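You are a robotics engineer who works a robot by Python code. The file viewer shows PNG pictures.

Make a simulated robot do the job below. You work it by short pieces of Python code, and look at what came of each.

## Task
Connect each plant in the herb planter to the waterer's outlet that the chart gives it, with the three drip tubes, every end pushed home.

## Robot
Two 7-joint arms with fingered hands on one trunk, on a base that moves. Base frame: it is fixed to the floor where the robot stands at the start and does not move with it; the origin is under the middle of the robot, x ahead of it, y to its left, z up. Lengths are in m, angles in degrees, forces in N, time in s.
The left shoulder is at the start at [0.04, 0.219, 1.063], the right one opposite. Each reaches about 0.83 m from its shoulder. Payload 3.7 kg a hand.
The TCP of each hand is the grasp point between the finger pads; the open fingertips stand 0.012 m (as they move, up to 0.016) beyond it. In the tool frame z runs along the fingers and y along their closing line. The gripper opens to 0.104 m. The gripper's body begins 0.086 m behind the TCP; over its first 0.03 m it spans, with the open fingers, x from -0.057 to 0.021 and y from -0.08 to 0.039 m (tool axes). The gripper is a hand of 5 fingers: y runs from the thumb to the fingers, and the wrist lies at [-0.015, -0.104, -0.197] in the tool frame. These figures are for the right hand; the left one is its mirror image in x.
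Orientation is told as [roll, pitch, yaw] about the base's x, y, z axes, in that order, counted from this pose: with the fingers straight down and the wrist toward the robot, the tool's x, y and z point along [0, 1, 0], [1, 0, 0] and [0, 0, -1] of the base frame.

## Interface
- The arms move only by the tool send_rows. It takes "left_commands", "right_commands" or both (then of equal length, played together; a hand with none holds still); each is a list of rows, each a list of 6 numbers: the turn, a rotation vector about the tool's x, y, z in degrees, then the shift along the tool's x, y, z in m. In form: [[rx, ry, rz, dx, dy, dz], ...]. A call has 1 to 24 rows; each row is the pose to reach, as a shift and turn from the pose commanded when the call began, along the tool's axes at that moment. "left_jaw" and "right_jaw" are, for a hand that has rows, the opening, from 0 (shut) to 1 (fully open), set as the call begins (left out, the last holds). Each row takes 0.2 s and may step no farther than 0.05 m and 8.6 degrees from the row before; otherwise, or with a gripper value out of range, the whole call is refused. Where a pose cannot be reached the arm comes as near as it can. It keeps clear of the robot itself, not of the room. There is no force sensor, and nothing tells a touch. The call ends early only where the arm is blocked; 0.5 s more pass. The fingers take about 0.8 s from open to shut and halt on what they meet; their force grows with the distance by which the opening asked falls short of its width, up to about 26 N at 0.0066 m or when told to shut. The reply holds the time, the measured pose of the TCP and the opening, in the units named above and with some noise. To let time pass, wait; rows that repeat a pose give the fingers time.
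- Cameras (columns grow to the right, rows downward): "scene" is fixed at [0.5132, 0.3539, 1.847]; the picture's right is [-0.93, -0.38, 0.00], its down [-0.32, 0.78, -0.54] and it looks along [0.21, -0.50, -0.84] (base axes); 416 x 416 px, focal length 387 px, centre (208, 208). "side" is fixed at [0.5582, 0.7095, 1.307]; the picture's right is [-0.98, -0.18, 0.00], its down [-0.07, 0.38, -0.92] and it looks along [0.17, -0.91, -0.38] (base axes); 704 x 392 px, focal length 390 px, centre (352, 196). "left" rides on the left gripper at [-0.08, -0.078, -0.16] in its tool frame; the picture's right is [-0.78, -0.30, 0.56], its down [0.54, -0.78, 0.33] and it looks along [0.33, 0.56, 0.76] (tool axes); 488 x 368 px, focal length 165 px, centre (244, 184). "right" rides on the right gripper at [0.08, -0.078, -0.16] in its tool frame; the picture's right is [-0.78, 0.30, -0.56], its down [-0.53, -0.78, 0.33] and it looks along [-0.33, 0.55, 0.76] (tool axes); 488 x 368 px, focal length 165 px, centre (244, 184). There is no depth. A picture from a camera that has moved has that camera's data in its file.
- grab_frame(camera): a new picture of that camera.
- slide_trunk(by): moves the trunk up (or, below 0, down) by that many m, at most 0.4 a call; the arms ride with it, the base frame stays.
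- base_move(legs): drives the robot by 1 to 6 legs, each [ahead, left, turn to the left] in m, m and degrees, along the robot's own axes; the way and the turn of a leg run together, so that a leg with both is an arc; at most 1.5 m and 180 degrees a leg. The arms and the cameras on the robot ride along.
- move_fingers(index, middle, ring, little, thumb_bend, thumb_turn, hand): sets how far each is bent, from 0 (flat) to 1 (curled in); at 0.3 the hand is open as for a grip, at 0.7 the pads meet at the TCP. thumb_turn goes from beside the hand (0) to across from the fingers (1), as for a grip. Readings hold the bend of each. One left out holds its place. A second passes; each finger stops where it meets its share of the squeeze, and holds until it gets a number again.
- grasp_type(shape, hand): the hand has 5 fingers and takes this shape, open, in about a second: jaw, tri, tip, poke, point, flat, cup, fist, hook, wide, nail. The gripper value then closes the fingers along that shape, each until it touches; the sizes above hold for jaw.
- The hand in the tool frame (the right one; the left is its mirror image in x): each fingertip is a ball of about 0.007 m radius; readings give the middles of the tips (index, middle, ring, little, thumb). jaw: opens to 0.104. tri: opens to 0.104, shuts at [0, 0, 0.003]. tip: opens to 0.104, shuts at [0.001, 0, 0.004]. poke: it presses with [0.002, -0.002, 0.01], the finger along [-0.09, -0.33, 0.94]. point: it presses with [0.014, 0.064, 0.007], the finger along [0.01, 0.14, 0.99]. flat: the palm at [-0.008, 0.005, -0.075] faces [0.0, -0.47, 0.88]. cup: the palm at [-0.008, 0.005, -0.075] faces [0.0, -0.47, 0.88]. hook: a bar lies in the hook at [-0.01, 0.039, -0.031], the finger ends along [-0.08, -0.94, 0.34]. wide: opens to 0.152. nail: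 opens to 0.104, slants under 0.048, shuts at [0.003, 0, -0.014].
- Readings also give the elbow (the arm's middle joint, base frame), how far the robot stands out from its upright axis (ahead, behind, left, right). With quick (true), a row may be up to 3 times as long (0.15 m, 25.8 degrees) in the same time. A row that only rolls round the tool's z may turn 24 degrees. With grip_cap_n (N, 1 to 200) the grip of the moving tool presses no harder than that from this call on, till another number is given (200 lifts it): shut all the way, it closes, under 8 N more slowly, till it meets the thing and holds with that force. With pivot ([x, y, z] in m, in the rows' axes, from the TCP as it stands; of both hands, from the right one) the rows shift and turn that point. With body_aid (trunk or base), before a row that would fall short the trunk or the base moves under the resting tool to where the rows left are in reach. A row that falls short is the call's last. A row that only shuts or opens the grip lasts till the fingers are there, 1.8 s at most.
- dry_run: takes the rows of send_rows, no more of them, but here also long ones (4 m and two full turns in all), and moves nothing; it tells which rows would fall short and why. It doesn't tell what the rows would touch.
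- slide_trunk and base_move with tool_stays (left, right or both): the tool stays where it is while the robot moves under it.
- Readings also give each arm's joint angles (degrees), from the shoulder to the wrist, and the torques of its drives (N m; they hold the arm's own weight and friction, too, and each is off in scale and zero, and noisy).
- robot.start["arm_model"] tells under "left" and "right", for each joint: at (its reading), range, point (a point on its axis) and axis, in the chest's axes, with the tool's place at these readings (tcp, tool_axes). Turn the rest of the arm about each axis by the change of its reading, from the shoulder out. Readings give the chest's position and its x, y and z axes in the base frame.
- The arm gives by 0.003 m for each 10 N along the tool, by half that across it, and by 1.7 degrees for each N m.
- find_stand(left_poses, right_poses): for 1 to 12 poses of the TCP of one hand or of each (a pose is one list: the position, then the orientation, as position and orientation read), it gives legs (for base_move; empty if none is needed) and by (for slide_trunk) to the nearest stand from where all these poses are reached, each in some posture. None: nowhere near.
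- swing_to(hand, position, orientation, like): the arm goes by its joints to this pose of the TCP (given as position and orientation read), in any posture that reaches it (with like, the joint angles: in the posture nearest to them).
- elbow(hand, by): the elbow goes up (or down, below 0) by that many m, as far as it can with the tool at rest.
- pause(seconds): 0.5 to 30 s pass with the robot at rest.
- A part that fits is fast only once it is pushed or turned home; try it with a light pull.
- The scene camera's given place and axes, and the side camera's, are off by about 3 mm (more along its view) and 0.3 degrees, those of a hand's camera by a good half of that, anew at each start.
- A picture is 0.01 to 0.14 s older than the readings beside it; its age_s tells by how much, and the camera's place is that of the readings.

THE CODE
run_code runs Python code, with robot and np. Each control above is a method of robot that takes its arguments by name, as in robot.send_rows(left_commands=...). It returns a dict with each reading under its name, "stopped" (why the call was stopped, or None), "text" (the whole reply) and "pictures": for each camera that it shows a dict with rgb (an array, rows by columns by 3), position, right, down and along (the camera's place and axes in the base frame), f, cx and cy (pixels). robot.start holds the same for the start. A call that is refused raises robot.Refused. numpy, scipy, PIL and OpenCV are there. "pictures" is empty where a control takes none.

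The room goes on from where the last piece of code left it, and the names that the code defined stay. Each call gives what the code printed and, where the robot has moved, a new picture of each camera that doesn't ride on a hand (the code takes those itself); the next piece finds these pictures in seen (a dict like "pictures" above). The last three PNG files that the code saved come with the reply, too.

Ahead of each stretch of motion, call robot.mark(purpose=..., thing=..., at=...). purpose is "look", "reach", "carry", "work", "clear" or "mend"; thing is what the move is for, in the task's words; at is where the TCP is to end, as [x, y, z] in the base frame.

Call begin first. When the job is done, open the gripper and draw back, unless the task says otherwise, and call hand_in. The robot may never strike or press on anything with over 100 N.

Request:
begin()

```text
The code runs in /workdir/runs/start0.
t: 0.0
left_position: [0.4927, 0.0128, 1.2564]
left_orientation: [0.0, 0.0, 0.1]
left_grip_width: 0.1037
left_shape: jaw
left_bend: [0.3, 0.3, 0.3, 0.3, 0.3, 0.97]
left_fingertips: [[-0.006, 0.0587, 0.0034], [0.0116, 0.059, 0.0041], [0.0281, 0.0606, 0.0002], [0.043, 0.0572, -0.019], [0.0004, -0.0585, 0.0027]]
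left_joint angles: [141.9, 7.1, -96.9, 56.6, -74.9, 94.0, -130.7]
left_joint torques: [8.45, 1.93, 4.5, -3.15, -0.52, -0.38, -0.09]
left_elbow: [0.24, 0.2391, 1.3112]
right_position: [0.4097, -0.3837, 1.208]
right_orientation: [0.0, -0.1, 0.0]
right_grip_width: 0.1037
right_shape: jaw
right_bend: [0.3, 0.3, 0.3, 0.3, 0.3, 0.97]
right_fingertips: [[0.006, 0.0573, 0.0023], [-0.0108, 0.0588, 0.0045], [-0.0284, 0.0593, -0.0001], [-0.0422, 0.0575, -0.0193], [0.0, -0.0589, 0.0023]]
right_joint angles: [120.9, 61.1, -59.2, 87.4, -94.6, 115.2, -155.6]
right_joint torques: [9.38, -5.4, 3.76, -0.71, -0.22, -0.85, 0.06]
right_elbow: [0.1794, -0.4881, 1.1555]
trunk travel left (down, up): [-0.3, 0.171]
robot x, y, heading: [0.0019, -0.0028, 0.1]
stands out: [0.568, 0.399, 0.307, 0.561]
chest position: [0.0018, -0.0021, 1.0623]
chest axes: [[1.0, 0.0, -0.0012], [0.0, 1.0, 0.0018], [0.0012, -0.0018, 1.0]]
at 0 s; pictures: scene, side
```

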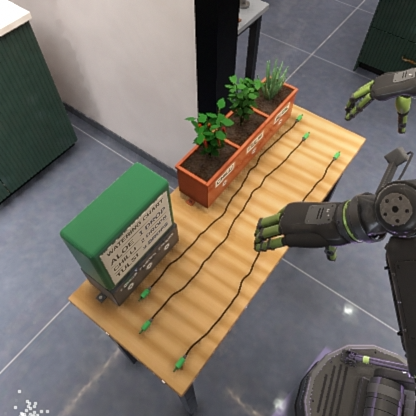

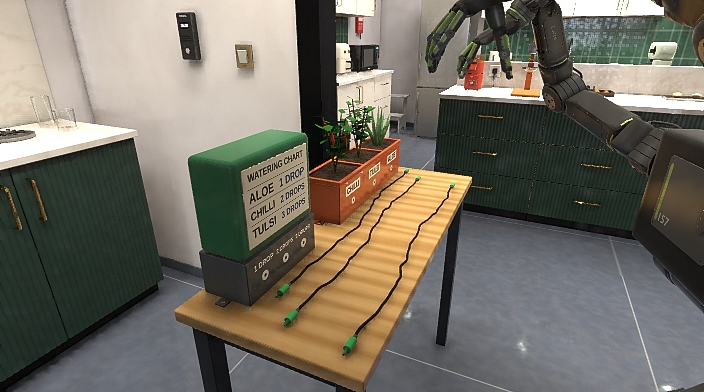

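```python
from PIL import Image
import cv2
print(robot.start.keys())
P={}
for c in ['scene','side','left','right']:
    r=robot.grab_frame(camera=c)
    P[c]=r['pictures'][c]
    print(c,{k:v for k,v in P[c].items() if k!='rgb'})
def save(p,name,s=2,box=None):
    im=Image.fromarray(p['rgb'])
    if box: im=im.crop(box)
    im.resize((int(im.width*s),int(im.height*s)),Image.LANCZOS).save(name)
save(P['side'],'side.png',4,(160,80,490,380))
save(P['left'],'left.png',2.5)
save(P['right'],'right.png',2.5)
print(robot.start['arm_model'])
```

```text
dict_keys(['stopped', 'text', 't', 'left_position', 'left_orientation', 'left_grip_width', 'left_shape', 'left_bend', 'left_fingertips', 'left_joint angles', 'left_joint torques', 'left_elbow', 'right_position', 'right_orientation', 'right_grip_width', 'right_shape', 'right_bend', 'right_fingertips', 'right_joint angles', 'right_joint torques', 'right_elbow', 'trunk travel left (down, up)', 'robot x, y, heading', 'stands out', 'chest position', 'chest axes', 'pictures', 'arm_model'])
scene {'position': array([0.5132, 0.3539, 1.847 ]), 'right': array([-0.9255, -0.3788,  0.    ]), 'down': array([-0.3181,  0.777 , -0.5433]), 'along': array([ 0.2058, -0.5028, -0.8395]), 'f': 386.9, 'cx': 208.0, 'cy': 208.0, 'age_s': 0.094}
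side {'position': array([0.5582, 0.7095, 1.307 ]), 'right': array([-0.9837, -0.1799,  0.    ]), 'down': array([-0.0687,  0.3756, -0.9242]), 'along': array([ 0.1663, -0.9092, -0.3818]), 'f': 389.5, 'cx': 352.0, 'cy': 196.0, 'age_s': 0.088}
left {'position': array([ 0.4134, -0.0668,  1.4174]), 'right': array([-0.2949, -0.7765, -0.5567]), 'down': array([-0.7766,  0.5343, -0.3339]), 'along': array([ 0.5567,  0.334 , -0.7607]), 'f': 165.2, 'cx': 244.0, 'cy': 184.0, 'age_s': 0.083}
right {'position': array([ 0.3328, -0.3046,  1.3689]), 'right': array([ 0.2955, -0.7769,  0.5559]), 'down': array([-0.7778, -0.5335, -0.3322]), 'along': array([ 0.5546, -0.3342, -0.762 ]), 'f': 165.2, 'cx': 244.0, 'cy': 184.0, 'age_s': 0.084}
{'left': {'at': [141.91, 7.08, -96.87, 56.64, -74.92, 93.96, -130.68], 'range': [[-66.0, 170.0], [-23.0, 147.0], [-147.0, 147.0], [2.0, 144.0], [-164.0, 164.0], [-115.0, 115.0], [-172.0, 172.0]], 'point': [[0.0387, 0.1525, 0.0004], [0.0387, 0.221, 0.0002], [0.0969, 0.2329, 0.0746], [0.236, 0.2408, 0.2487], [0.2891, 0.1831, 0.3036], [0.3842, 0.0329, 0.3933], [0.4174, 0.0328, 0.3494]], 'axis': [[0.0, -1.0, 0.0018], [-0.7879, 0.0011, 0.6159], [-0.6112, -0.1246, -0.7816], [0.7731, 0.1177, -0.6233], [-0.4777, 0.7544, -0.4502], [0.6039, 0.6542, 0.4553], [-0.6035, 0.0021, 0.7974]], 'slides': [False, False, False, False, False, False, False], 'tcp': [0.4891, 0.0173, 0.1963], 'tool_axes': [[-0.0012, 1.0, -0.0036], [1.0, 0.0012, 0.0021], [0.0021, -0.0036, -1.0]]}, 'right': {'at': [120.87, 61.08, -59.19, 87.38, -94.6, 115.24, -155.57], 'range': [[-66.0, 170.0], [-23.0, 147.0], [-147.0, 147.0], [2.0, 144.0], [-164.0, 164.0], [-115.0, 115.0], [-172.0, 172.0]], 'point': [[0.0387, -0.1487, 0.0009], [0.0387, -0.2172, 0.001], [0.0782, -0.3005, 0.0248], [0.1779, -0.4864, 0.0969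], [0.2233, -0.469, 0.1794], [0.3029, -0.3941, 0.3458], [0.3361, -0.3942, 0.3019]], 'axis': [[0.0, -1.0, 0.0018], [0.5142, -0.0015, -0.8577], [0.4147, -0.8749, 0.2502], [-0.8261, -0.2467, 0.5066], [0.4, 0.3764, 0.8357], [-0.3292, 0.9099, -0.2522], [0.6032, -0.0028, -0.7976]], 'slides': [False, False, False, False, False, False, False], 'tcp': [0.4077, -0.3798, 0.1487], 'tool_axes': [[0.0008, 1.0, -0.003], [1.0, -0.0008, 0.0017], [0.0017, -0.003, -1.0]]}}
at 0 s; pictures: side.png, left.png, right.png
```

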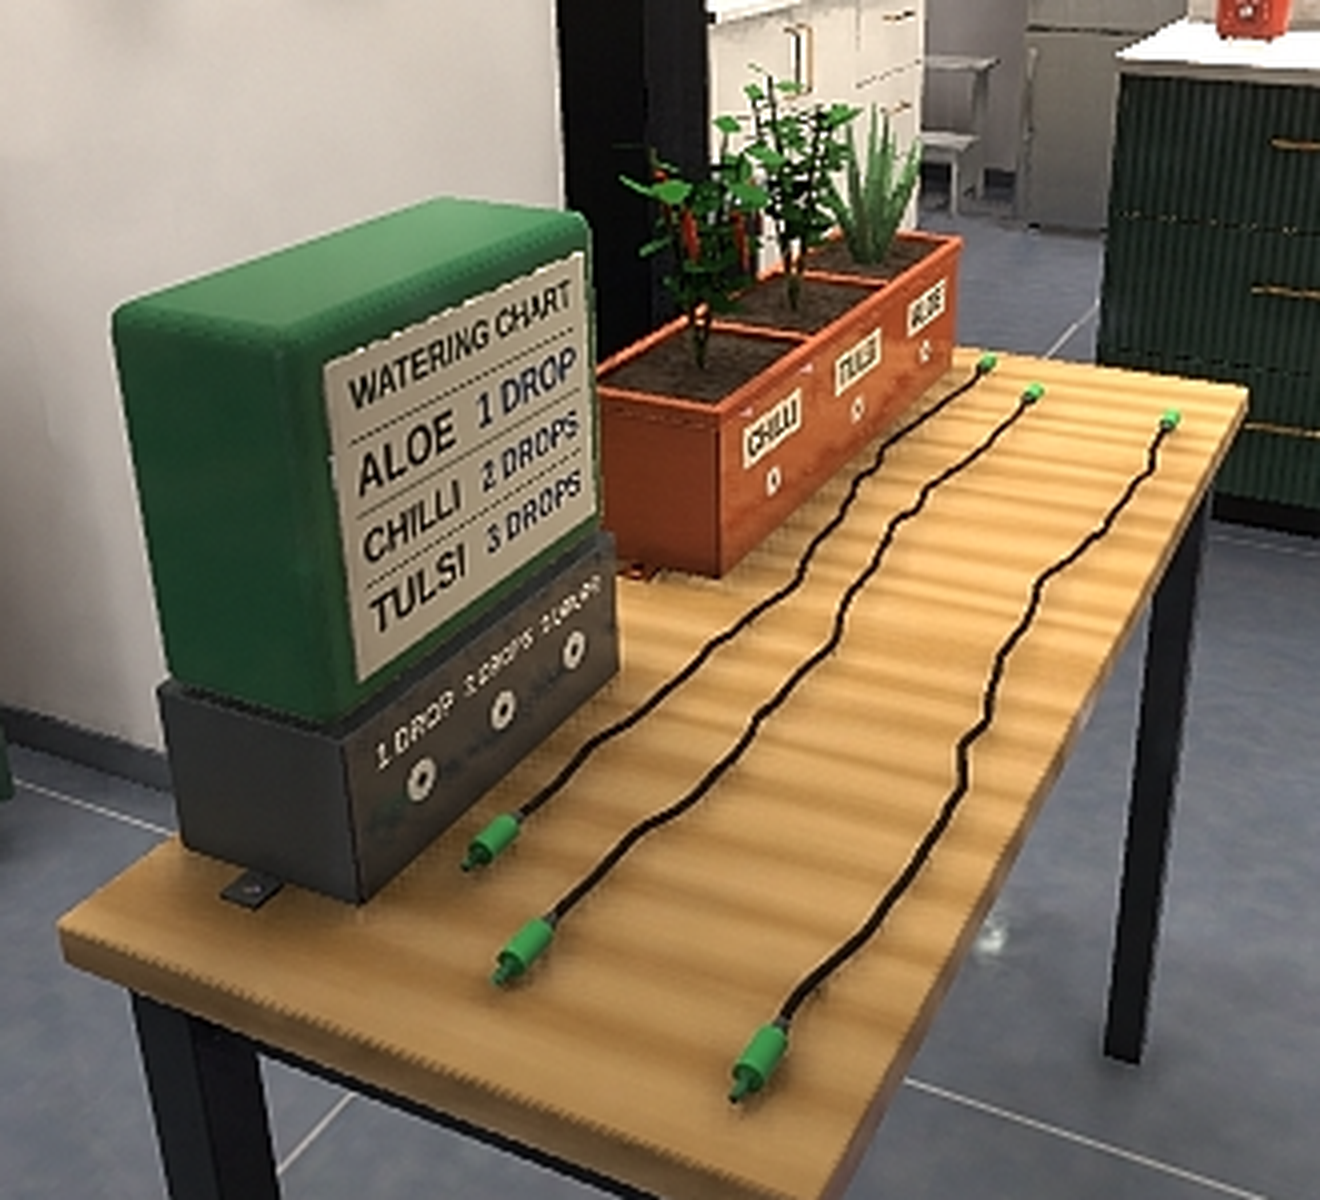

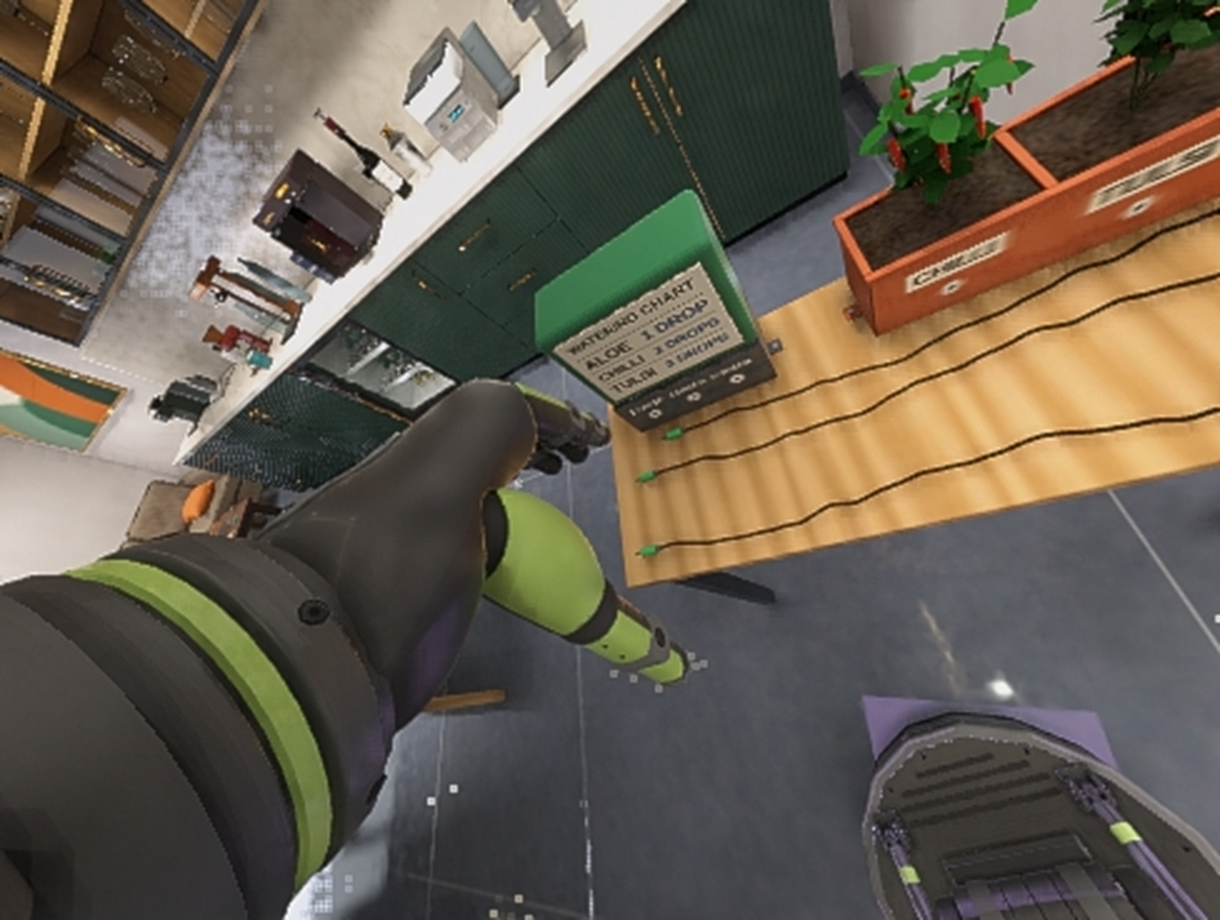

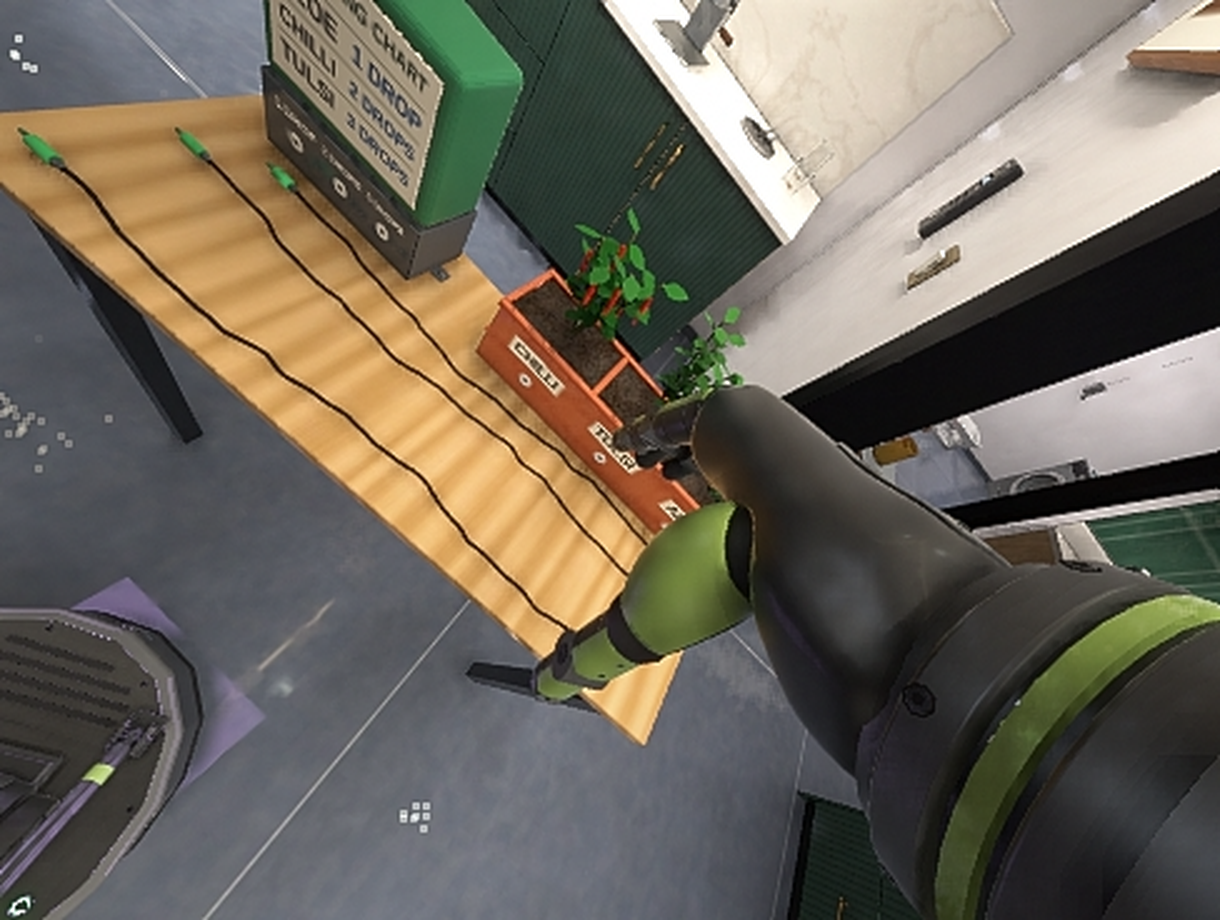

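```python
def grab(c,n=6):
    ps=[robot.grab_frame(camera=c)['pictures'][c] for _ in range(n)]
    p=dict(ps[-1]); p['rgb']=np.clip(np.mean([q['rgb'].astype(float) for q in ps],0)+.5,0,255).astype(np.uint8)
    for k in ['position','right','down','along']:
        p[k]=np.mean([q[k] for q in ps],0)
    return p
from PIL import ImageDraw
def crop(p,box,s,name=None,grid=10,marks=()):
    im=Image.fromarray(p['rgb']).crop(box)
    im=im.resize((int(im.width*s),int(im.height*s)),Image.BICUBIC)
    d=ImageDraw.Draw(im)
    if grid:
        for x in range((box[0]//grid+1)*grid,box[2],grid):
            d.line([((x-box[0])*s,0),((x-box[0])*s,8)],fill=(255,255,0)); d.text(((x-box[0])*s+2,8),str(x),fill=(255,255,0))
        for y in range((box[1]//grid+1)*grid,box[3],grid):
            d.line([(0,(y-box[1])*s),(8,(y-box[1])*s)],fill=(255,255,0)); d.text((10,(y-box[1])*s-5),str(y),fill=(255,255,0))
    for m in marks:
        x=(m[0]-box[0])*s; y=(m[1]-box[1])*s
        d.line([(x-5,y),(x+5,y)],fill=(255,0,255)); d.line([(x,y-5),(x,y+5)],fill=(255,0,255))
    if name: im.save(name)
    return im
def ray(p,u,v):
    d=p['along']+p['right']*(u-p['cx'])/p['f']+p['down']*(v-p['cy'])/p['f']
    return p['position'],d/np.linalg.norm(d)
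def proj(p,X):
    d=np.asarray(X,float)-p['position']; z=d@p['along']
    return np.array([p['cx']+p['f']*(d@p['right'])/z,p['cy']+p['f']*(d@p['down'])/z]).T
def tri(obs):
    A=np.zeros((3,3));b=np.zeros(3)
    for p,u,v in obs:
        o,d=ray(p,u,v);M=np.eye(3)-np.outer(d,d);A+=M;b+=M@o
    X=np.linalg.solve(A,b)
    return X,[np.round(proj(p,X)-[u,v],2) for p,u,v in obs]
def onz(p,u,v,z):
    o,d=ray(p,u,v);return o+d*(z-o[2])/d[2]
P0={c:grab(c,10) for c in ['scene','side','left','right']}
crop(P0['scene'],(60,150,210,400),6,'a.png')
crop(P0['scene'],(170,50,380,230),6,'b.png')
crop(P0['side'],(235,205,375,375),8,'c.png')
```

```text
at 0 s; pictures: a.png, b.png, c.png
```

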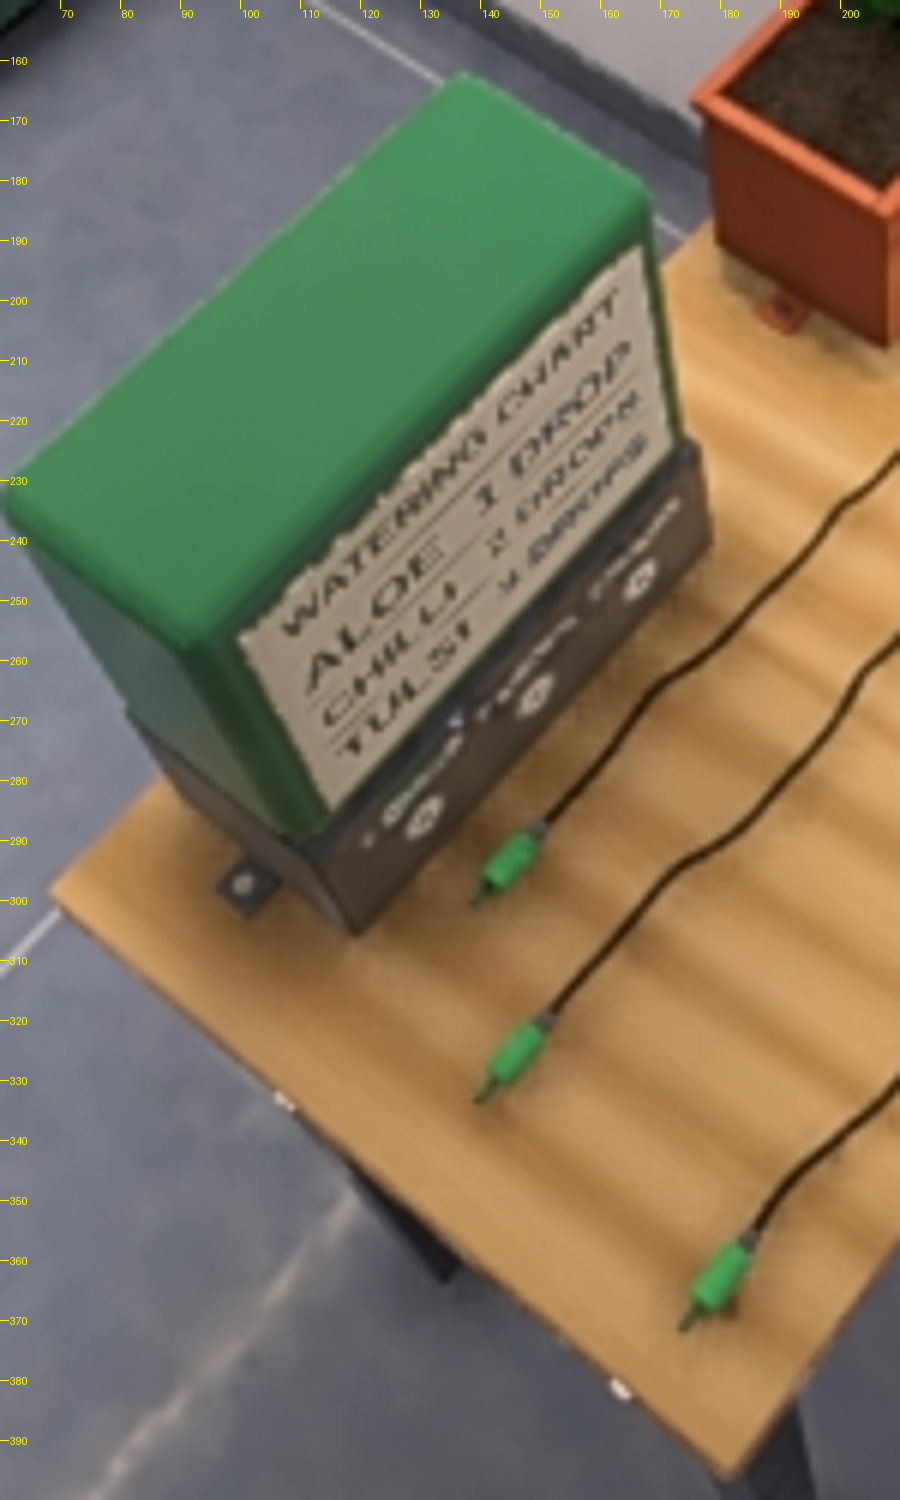

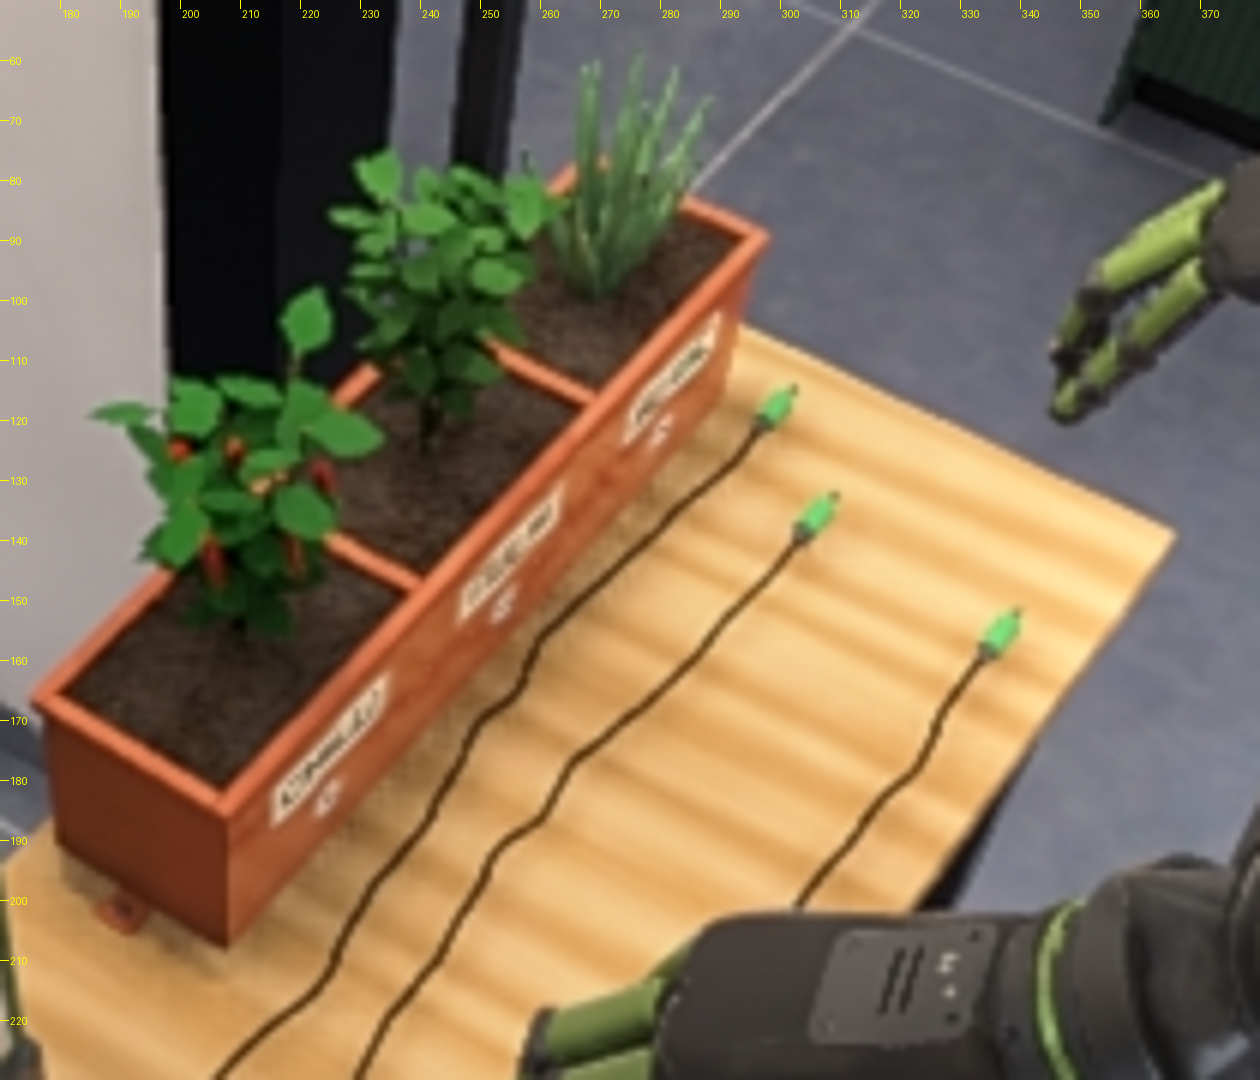

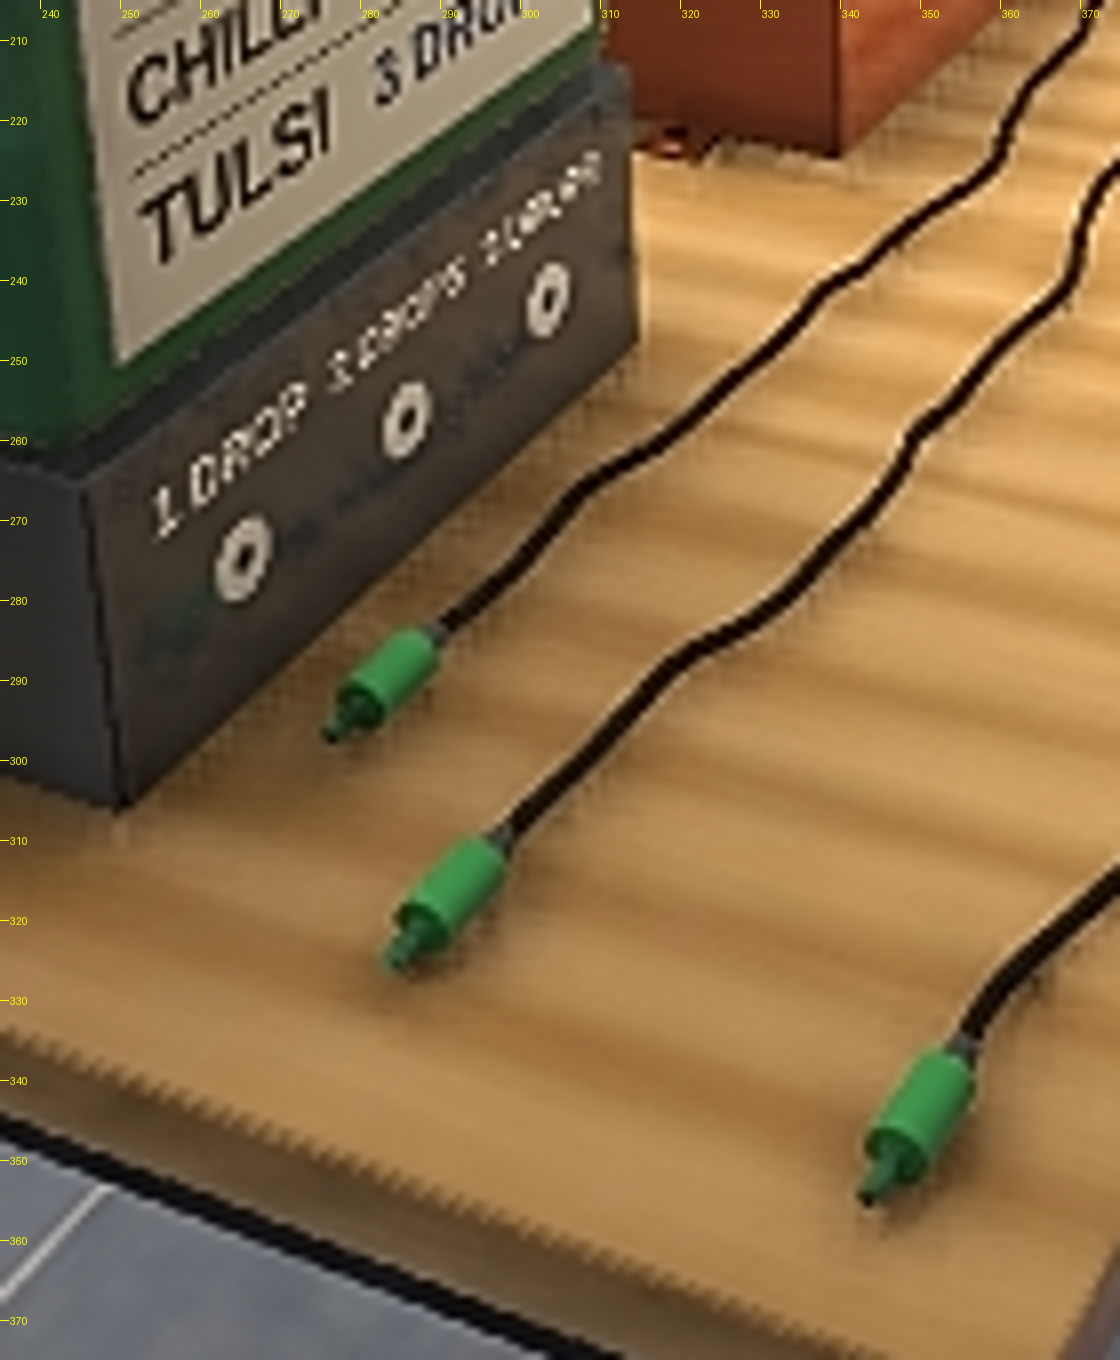

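```python
crop(P0['side'],(330,135,480,235),8,'a.png')
crop(P0['left'],(235,60,488,245),5,'b.png')
crop(P0['right'],(0,20,290,310),4.5,'c.png')
```

```text
at 0 s; pictures: a.png, b.png, c.png
```

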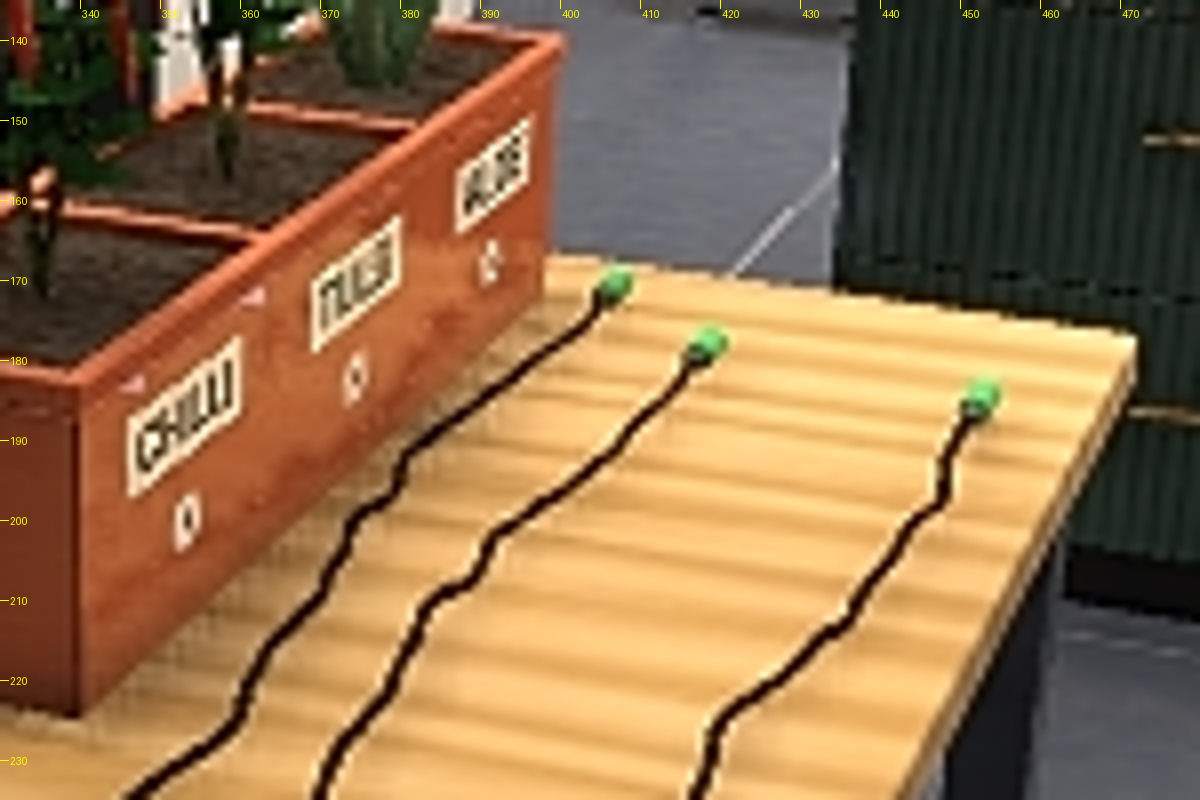

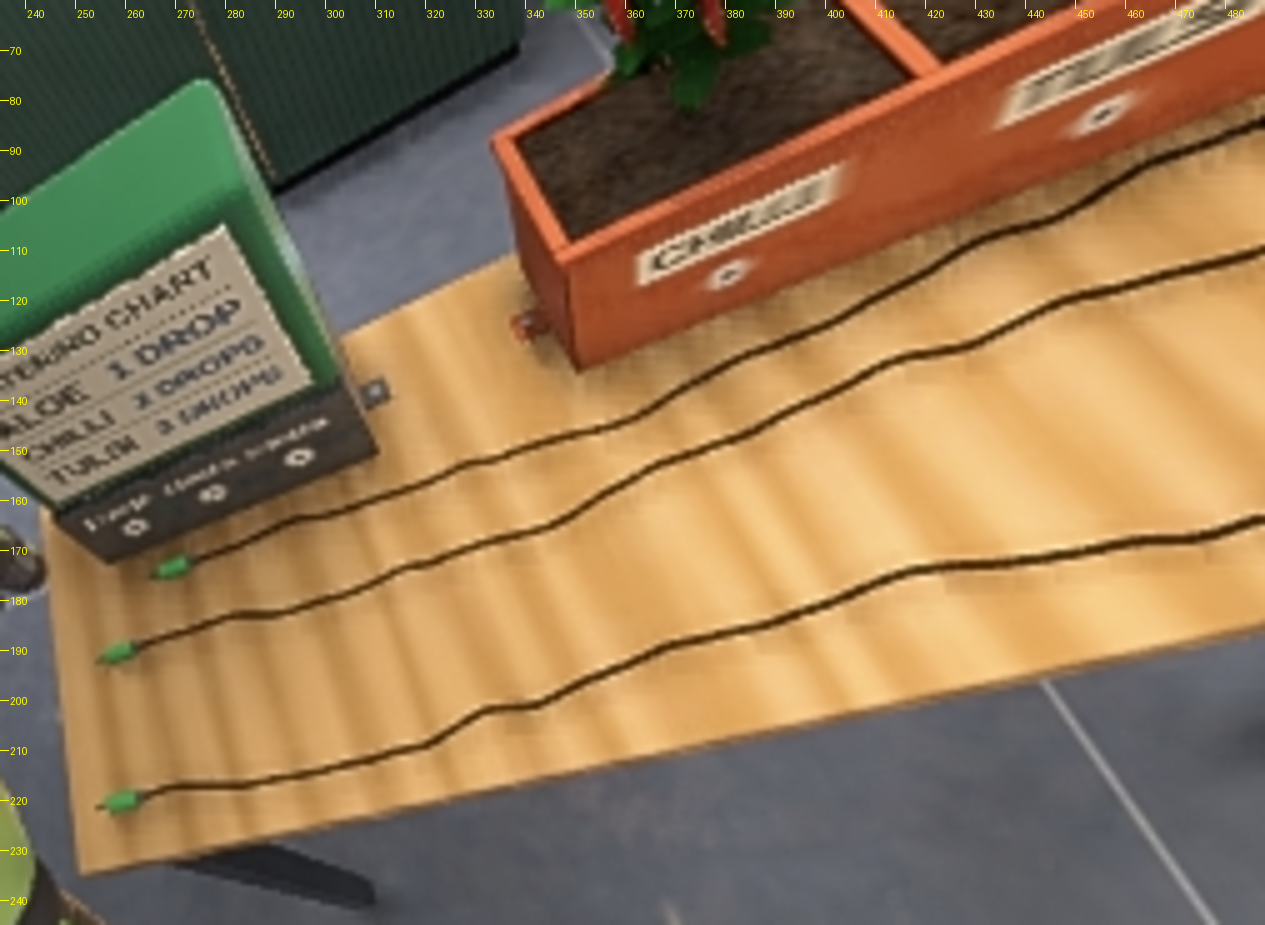

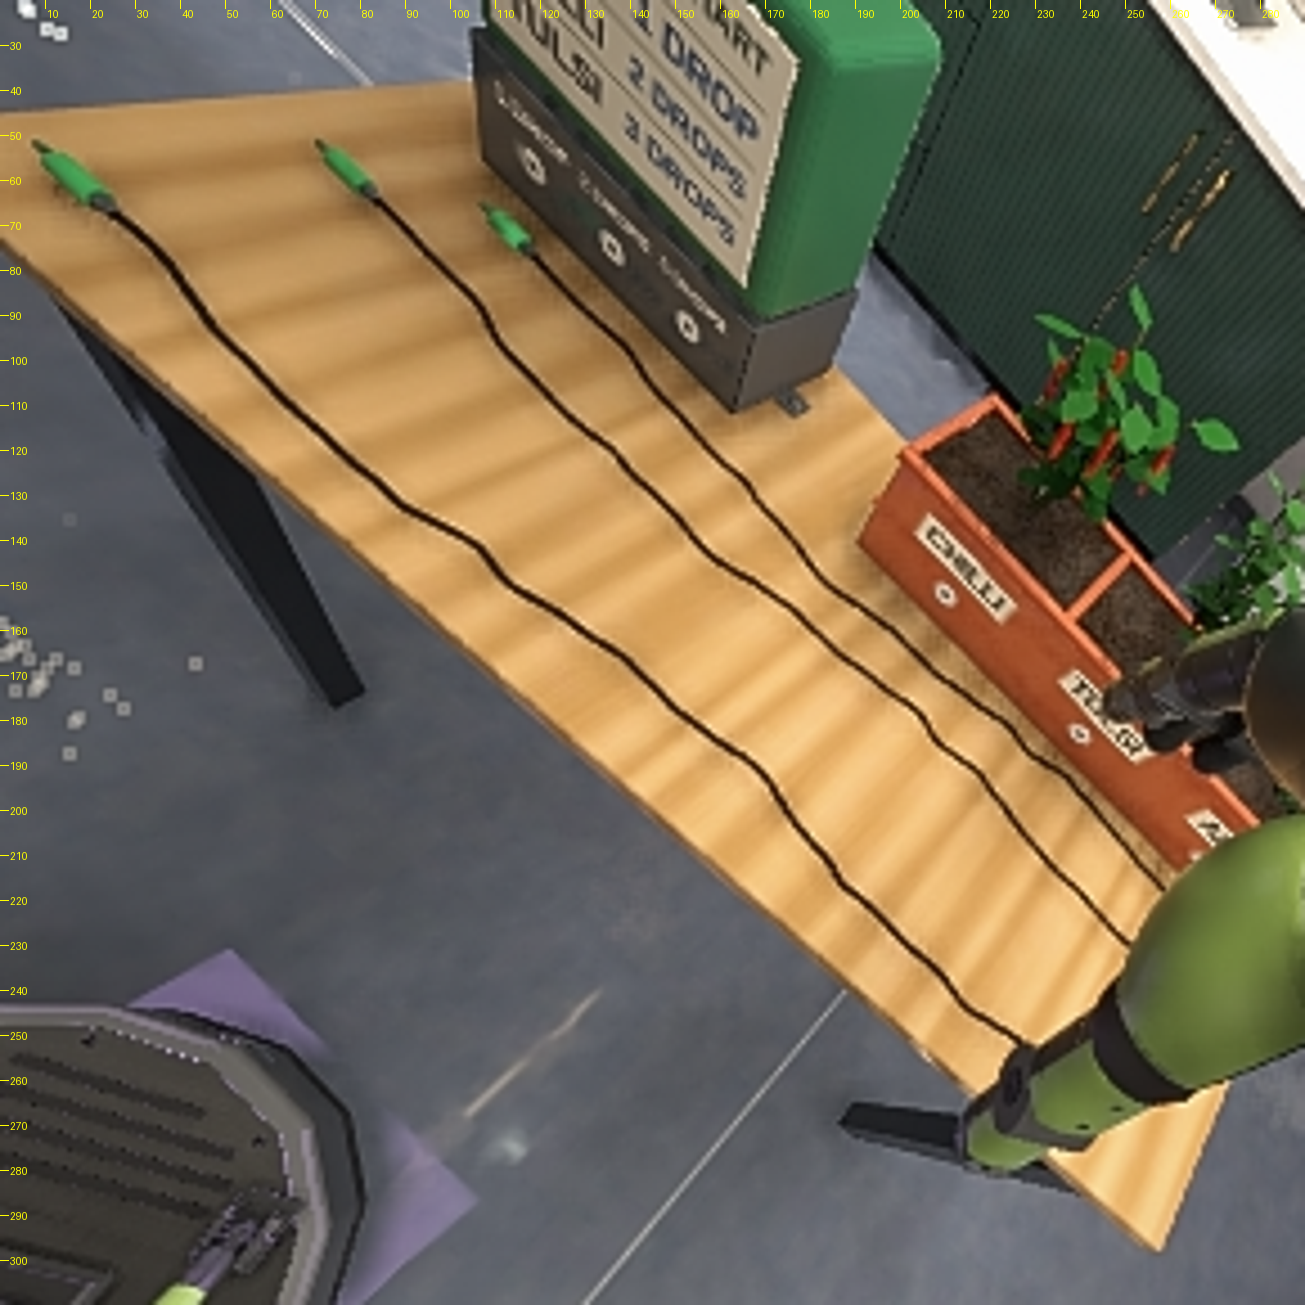

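```python
S,D,L,R=P0['scene'],P0['side'],P0['left'],P0['right']
sa=lambda x,y:(S,60+x/6,150+y/6)
sb=lambda x,y:(S,170+x/6,50+y/6)
dc=lambda x,y:(D,235+x/8,205+y/8)
da=lambda x,y:(D,330+x/8,135+y/8)
lb=lambda x,y:(L,235+x/5,60+y/5)
rc=lambda x,y:(R,x/4.5,20+y/4.5)
OBS={
'w1':[sa(423,818),dc(243,559),lb(135,526),rc(532,166)],
'w2':[sa(535,695),dc(407,420),lb(213,493),rc(612,247)],
'w3':[sa(640,581),dc(548,299),lb(299,457),rc(687,326)],
'chilli':[sb(328,798),da(187,521),lb(728,275),rc(946,595)],
'tulsi':[sb(503,605),da(355,379),lb(1101,115),rc(1079,734)],
'aloe':[sb(659,432),da(490,262)],
'A_l':[sa(510,863),dc(387,678),lb(172,568),rc(508,230)],
'B_l':[sa(513,1054),dc(450,894),lb(118,653),rc(347,171)],
'C_l':[sa(721,1275),dc(919,1114),lb(121,802),rc(75,177)],
'A_ltip':[sa(473,905),dc(329,737),rc(482,206)],
'B_ltip':[sa(477,1102),dc(394,964),rc(319,143)],
'C_ltip':[sa(683,1330),dc(866,1198),rc(36,145)],
'A_r':[sb(777,408),da(615,284)],
'B_r':[sb(817,515),da(709,344)],
'C_r':[sb(1000,634),da(982,398)],
'wat_bl':[sa(357,936),dc(120,811),lb(108,563),rc(483,158)],
'wat_br':[sa(712,543),dc(640,342),lb(379,452),rc(735,412)],
'pl_bl':[sb(228,947),da(80,716),lb(581,371),rc(860,541)],
'pl_tl':[sb(226,800),da(76,377),lb(567,250),rc(902,455)],
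'pl_tr':[sb(769,235),da(563,35)],
'tab_fr':[sb(1177,535),da(1137,338),rc(1159,1250)],
'tab_fl':[sa(730,1478),lb(80,874)],
}
X={}
for k,o in OBS.items():
    X[k],e=tri(o);print(k,np.round(X[k],4),e)
```

```text
w1 [0.8568 0.0704 0.8478] [array([0.04, 0.08]), array([0.23, 0.27]), array([0.16, 0.39]), array([ 0.61, -0.54])]
w2 [ 0.8377 -0.0022  0.8486] [array([-0.21,  0.18]), array([ 0.25, -0.01]), array([0.22, 0.26]), array([ 0.34, -0.34])]
w3 [ 0.8184 -0.0743  0.8489] [array([-0.35,  0.17]), array([0.41, 0.13]), array([0.34, 0.17]), array([ 0.25, -0.45])]
chilli [ 0.7466 -0.3497  0.849 ] [array([-0.89,  0.43]), array([0.37, 0.04]), array([ 1.61, -0.48]), array([-0.18, -0.47])]
tulsi [ 0.7041 -0.5126  0.8493] [array([-1.15,  0.59]), array([ 0.33, -0.07]), array([ 2.86, -0.79]), array([-0.09, -0.39])]
aloe [ 0.6611 -0.6835  0.8475] [array([-0.63, -0.23]), array([0.61, 0.07])]
A_l [0.8218 0.0651 0.8122] [array([-0.29,  0.24]), array([0.4 , 0.07]), array([0.34, 0.33]), array([ 0.47, -0.55])]
B_l [0.7789 0.1431 0.8116] [array([0.1 , 0.39]), array([0.15, 0.17]), array([0.34, 0.28]), array([ 0.62, -0.71])]
C_l [0.6561 0.1926 0.8117] [array([-0.27,  0.19]), array([ 0.2 , -0.11]), array([0.34, 0.47]), array([ 0.71, -0.5 ])]
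A_ltip [0.8284 0.0886 0.8089] [array([-0.01,  0.31]), array([0.8 , 0.44]), array([ 0.63, -0.35])]
B_ltip [0.7847 0.1665 0.8092] [array([0.23, 0.04]), array([0.22, 0.38]), array([ 0.31, -0.28])]
C_ltip [0.6616 0.217  0.8089] [array([ 0.09, -0.11]), array([0.93, 0.74]), array([ 0.66, -0.45])]
A_r [ 0.6048 -0.769   0.8115] [array([-0.79, -0.29]), array([0.77, 0.08])]
B_r [ 0.5579 -0.6902  0.8111] [array([-0.56, -0.22]), array([0.56, 0.05])]
C_r [ 0.4358 -0.6381  0.8118] [array([-0.62, -0.25]), array([0.64, 0.05])]
wat_bl [0.8729 0.1202 0.8048] [array([-0.16,  0.04]), array([0.34, 0.08]), array([0.1 , 0.37]), array([ 0.54, -0.3 ])]
wat_br [ 0.8077 -0.1267  0.8067] [array([-0.44, -0.23]), array([-0.25, -0.31]), array([0.43, 0.19]), array([-0.42, -0.05])]
pl_bl [ 0.7707 -0.2669  0.8074] [array([-0.98,  0.34]), array([ 0.34, -0.39]), array([ 0.77, -0.27]), array([-0.34,  0.05])]
pl_tl [ 0.7693 -0.2656  0.9358] [array([-0.46,  1.46]), array([0.71, 0.08]), array([0.91, 0.45]), array([ 1.56, -1.06])]
pl_tr [ 0.6359 -0.7712  0.9352] [array([-0.99, -0.34]), array([0.92, 0.1 ])]
tab_fr [ 0.3556 -0.7635  0.8026] [array([-1.57, -0.13]), array([ 0.59, -0.27]), array([-0.17,  1.02])]
tab_fl [0.624 0.259 0.798] [array([-0.77, -0.84]), array([0.04, 0.69])]
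at 0 s; pictures: none, as the robot has not moved
```

```python
from scipy.spatial.transform import Rotation as Rot, Slerp
from scipy.optimize import least_squares
ang=np.radians(-14.8)
U=np.array([np.cos(ang),np.sin(ang),0]);V=np.array([-np.sin(ang),np.cos(ang),0]);K=np.array([0,0,1.])
TB=np.stack([U,V,K],1)
def T(x): return np.round(np.asarray(x)@TB,4)
def W(u,v,z): return TB@np.array([u,v,z])
for k in X: print(k,T(X[k]))
print('cabinet corner',T(onz(S,353.5,71,0)),T(onz(D,434,171,0)))
print('chair leg',T(onz(L,505/2.5,697/2.5,0)))
print('table legs',T(onz(L,775/2.5,597/2.5,0)),T(onz(R,350/4.5,20+700/4.5,0)),T(onz(R,845/4.5,20+1120/4.5,0)))
print('base front',onz(R,365/4.5,20+1200/4.5,0.2),onz(R,365/4.5,20+1200/4.5,0.3),onz(L,950/2.5,715/2.5,0.2),onz(L,950/2.5,715/2.5,0.3))
print('wat top',T(tri([sa(645,190),(D,160+585/4,80+222/4),lb(205,90)])[0]))
# top views of the floor
def topview(p,z,ur,vr,res):
    us=np.arange(ur[1],ur[0],-res);vs=np.arange(vr[1],vr[0],-res)
    uu,vv=np.meshgrid(us,vs,indexing='ij')
    Pw=np.stack([uu,vv,np.full_like(uu,z)],-1).reshape(-1,3)@TB.T
    px=proj(p,Pw)-0.5; dz=(Pw-p['position'])@p['along']; px[dz<0.02]=-10
    return cv2.remap(p['rgb'],px[:,0].reshape(uu.shape).astype('f4'),px[:,1].reshape(uu.shape).astype('f4'),cv2.INTER_CUBIC)
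Image.fromarray(np.vstack([np.hstack([topview(p,0,(-0.8,1.4),(-1.8,1.6),0.005) for p in q]) for q in [(S,D),(L,R)]])).save('a.png')
crop(S,(330,60,416,260),6,'b.png')
crop(D,(400,0,704,230),4,'c.png')
```

```text
w1 [0.8104 0.2869 0.8478]
w2 [0.8105 0.2119 0.8486]
w3 [0.8102 0.1372 0.8489]
chilli [ 0.8111 -0.1474  0.849 ]
tulsi [ 0.8116 -0.3157  0.8493]
aloe [ 0.8138 -0.4919  0.8475]
A_l [0.7779 0.2729 0.8122]
B_l [0.7165 0.3374 0.8116]
C_l [0.5851 0.3538 0.8117]
A_ltip [0.7783 0.2973 0.8089]
B_ltip [0.7161 0.3614 0.8092]
C_ltip [0.5843 0.3788 0.8089]
A_r [ 0.7811 -0.589   0.8115]
B_r [ 0.7156 -0.5248  0.8111]
C_r [ 0.5843 -0.5056  0.8118]
wat_bl [0.8132 0.3392 0.8048]
wat_br [0.8132 0.0838 0.8067]
pl_bl [ 0.8133 -0.0612  0.8074]
pl_tl [ 0.8116 -0.0603  0.9358]
pl_tr [ 0.8118 -0.5832  0.9352]
tab_fr [ 0.5388 -0.6473  0.8026]
tab_fl [0.5372 0.4098 0.798 ]
cabinet corner [ 0.9951 -2.0881  0.    ] [ 1.2213 -3.0147  0.    ]
chair leg [0.3569 1.5405 0.    ]
table legs [0.5773 0.3528 0.    ] [0.5737 0.3519 0.    ] [ 0.5709 -0.5983  0.    ]
base front [ 0.16312362 -0.227311    0.2       ] [ 0.17763952 -0.23392311  0.3       ] [ 0.27196386 -0.04574753  0.2       ] [ 0.28358174 -0.04747683  0.3       ]
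wat top [0.8264 0.0876 1.1151]
at 0 s; pictures: a.png, b.png, c.png
```

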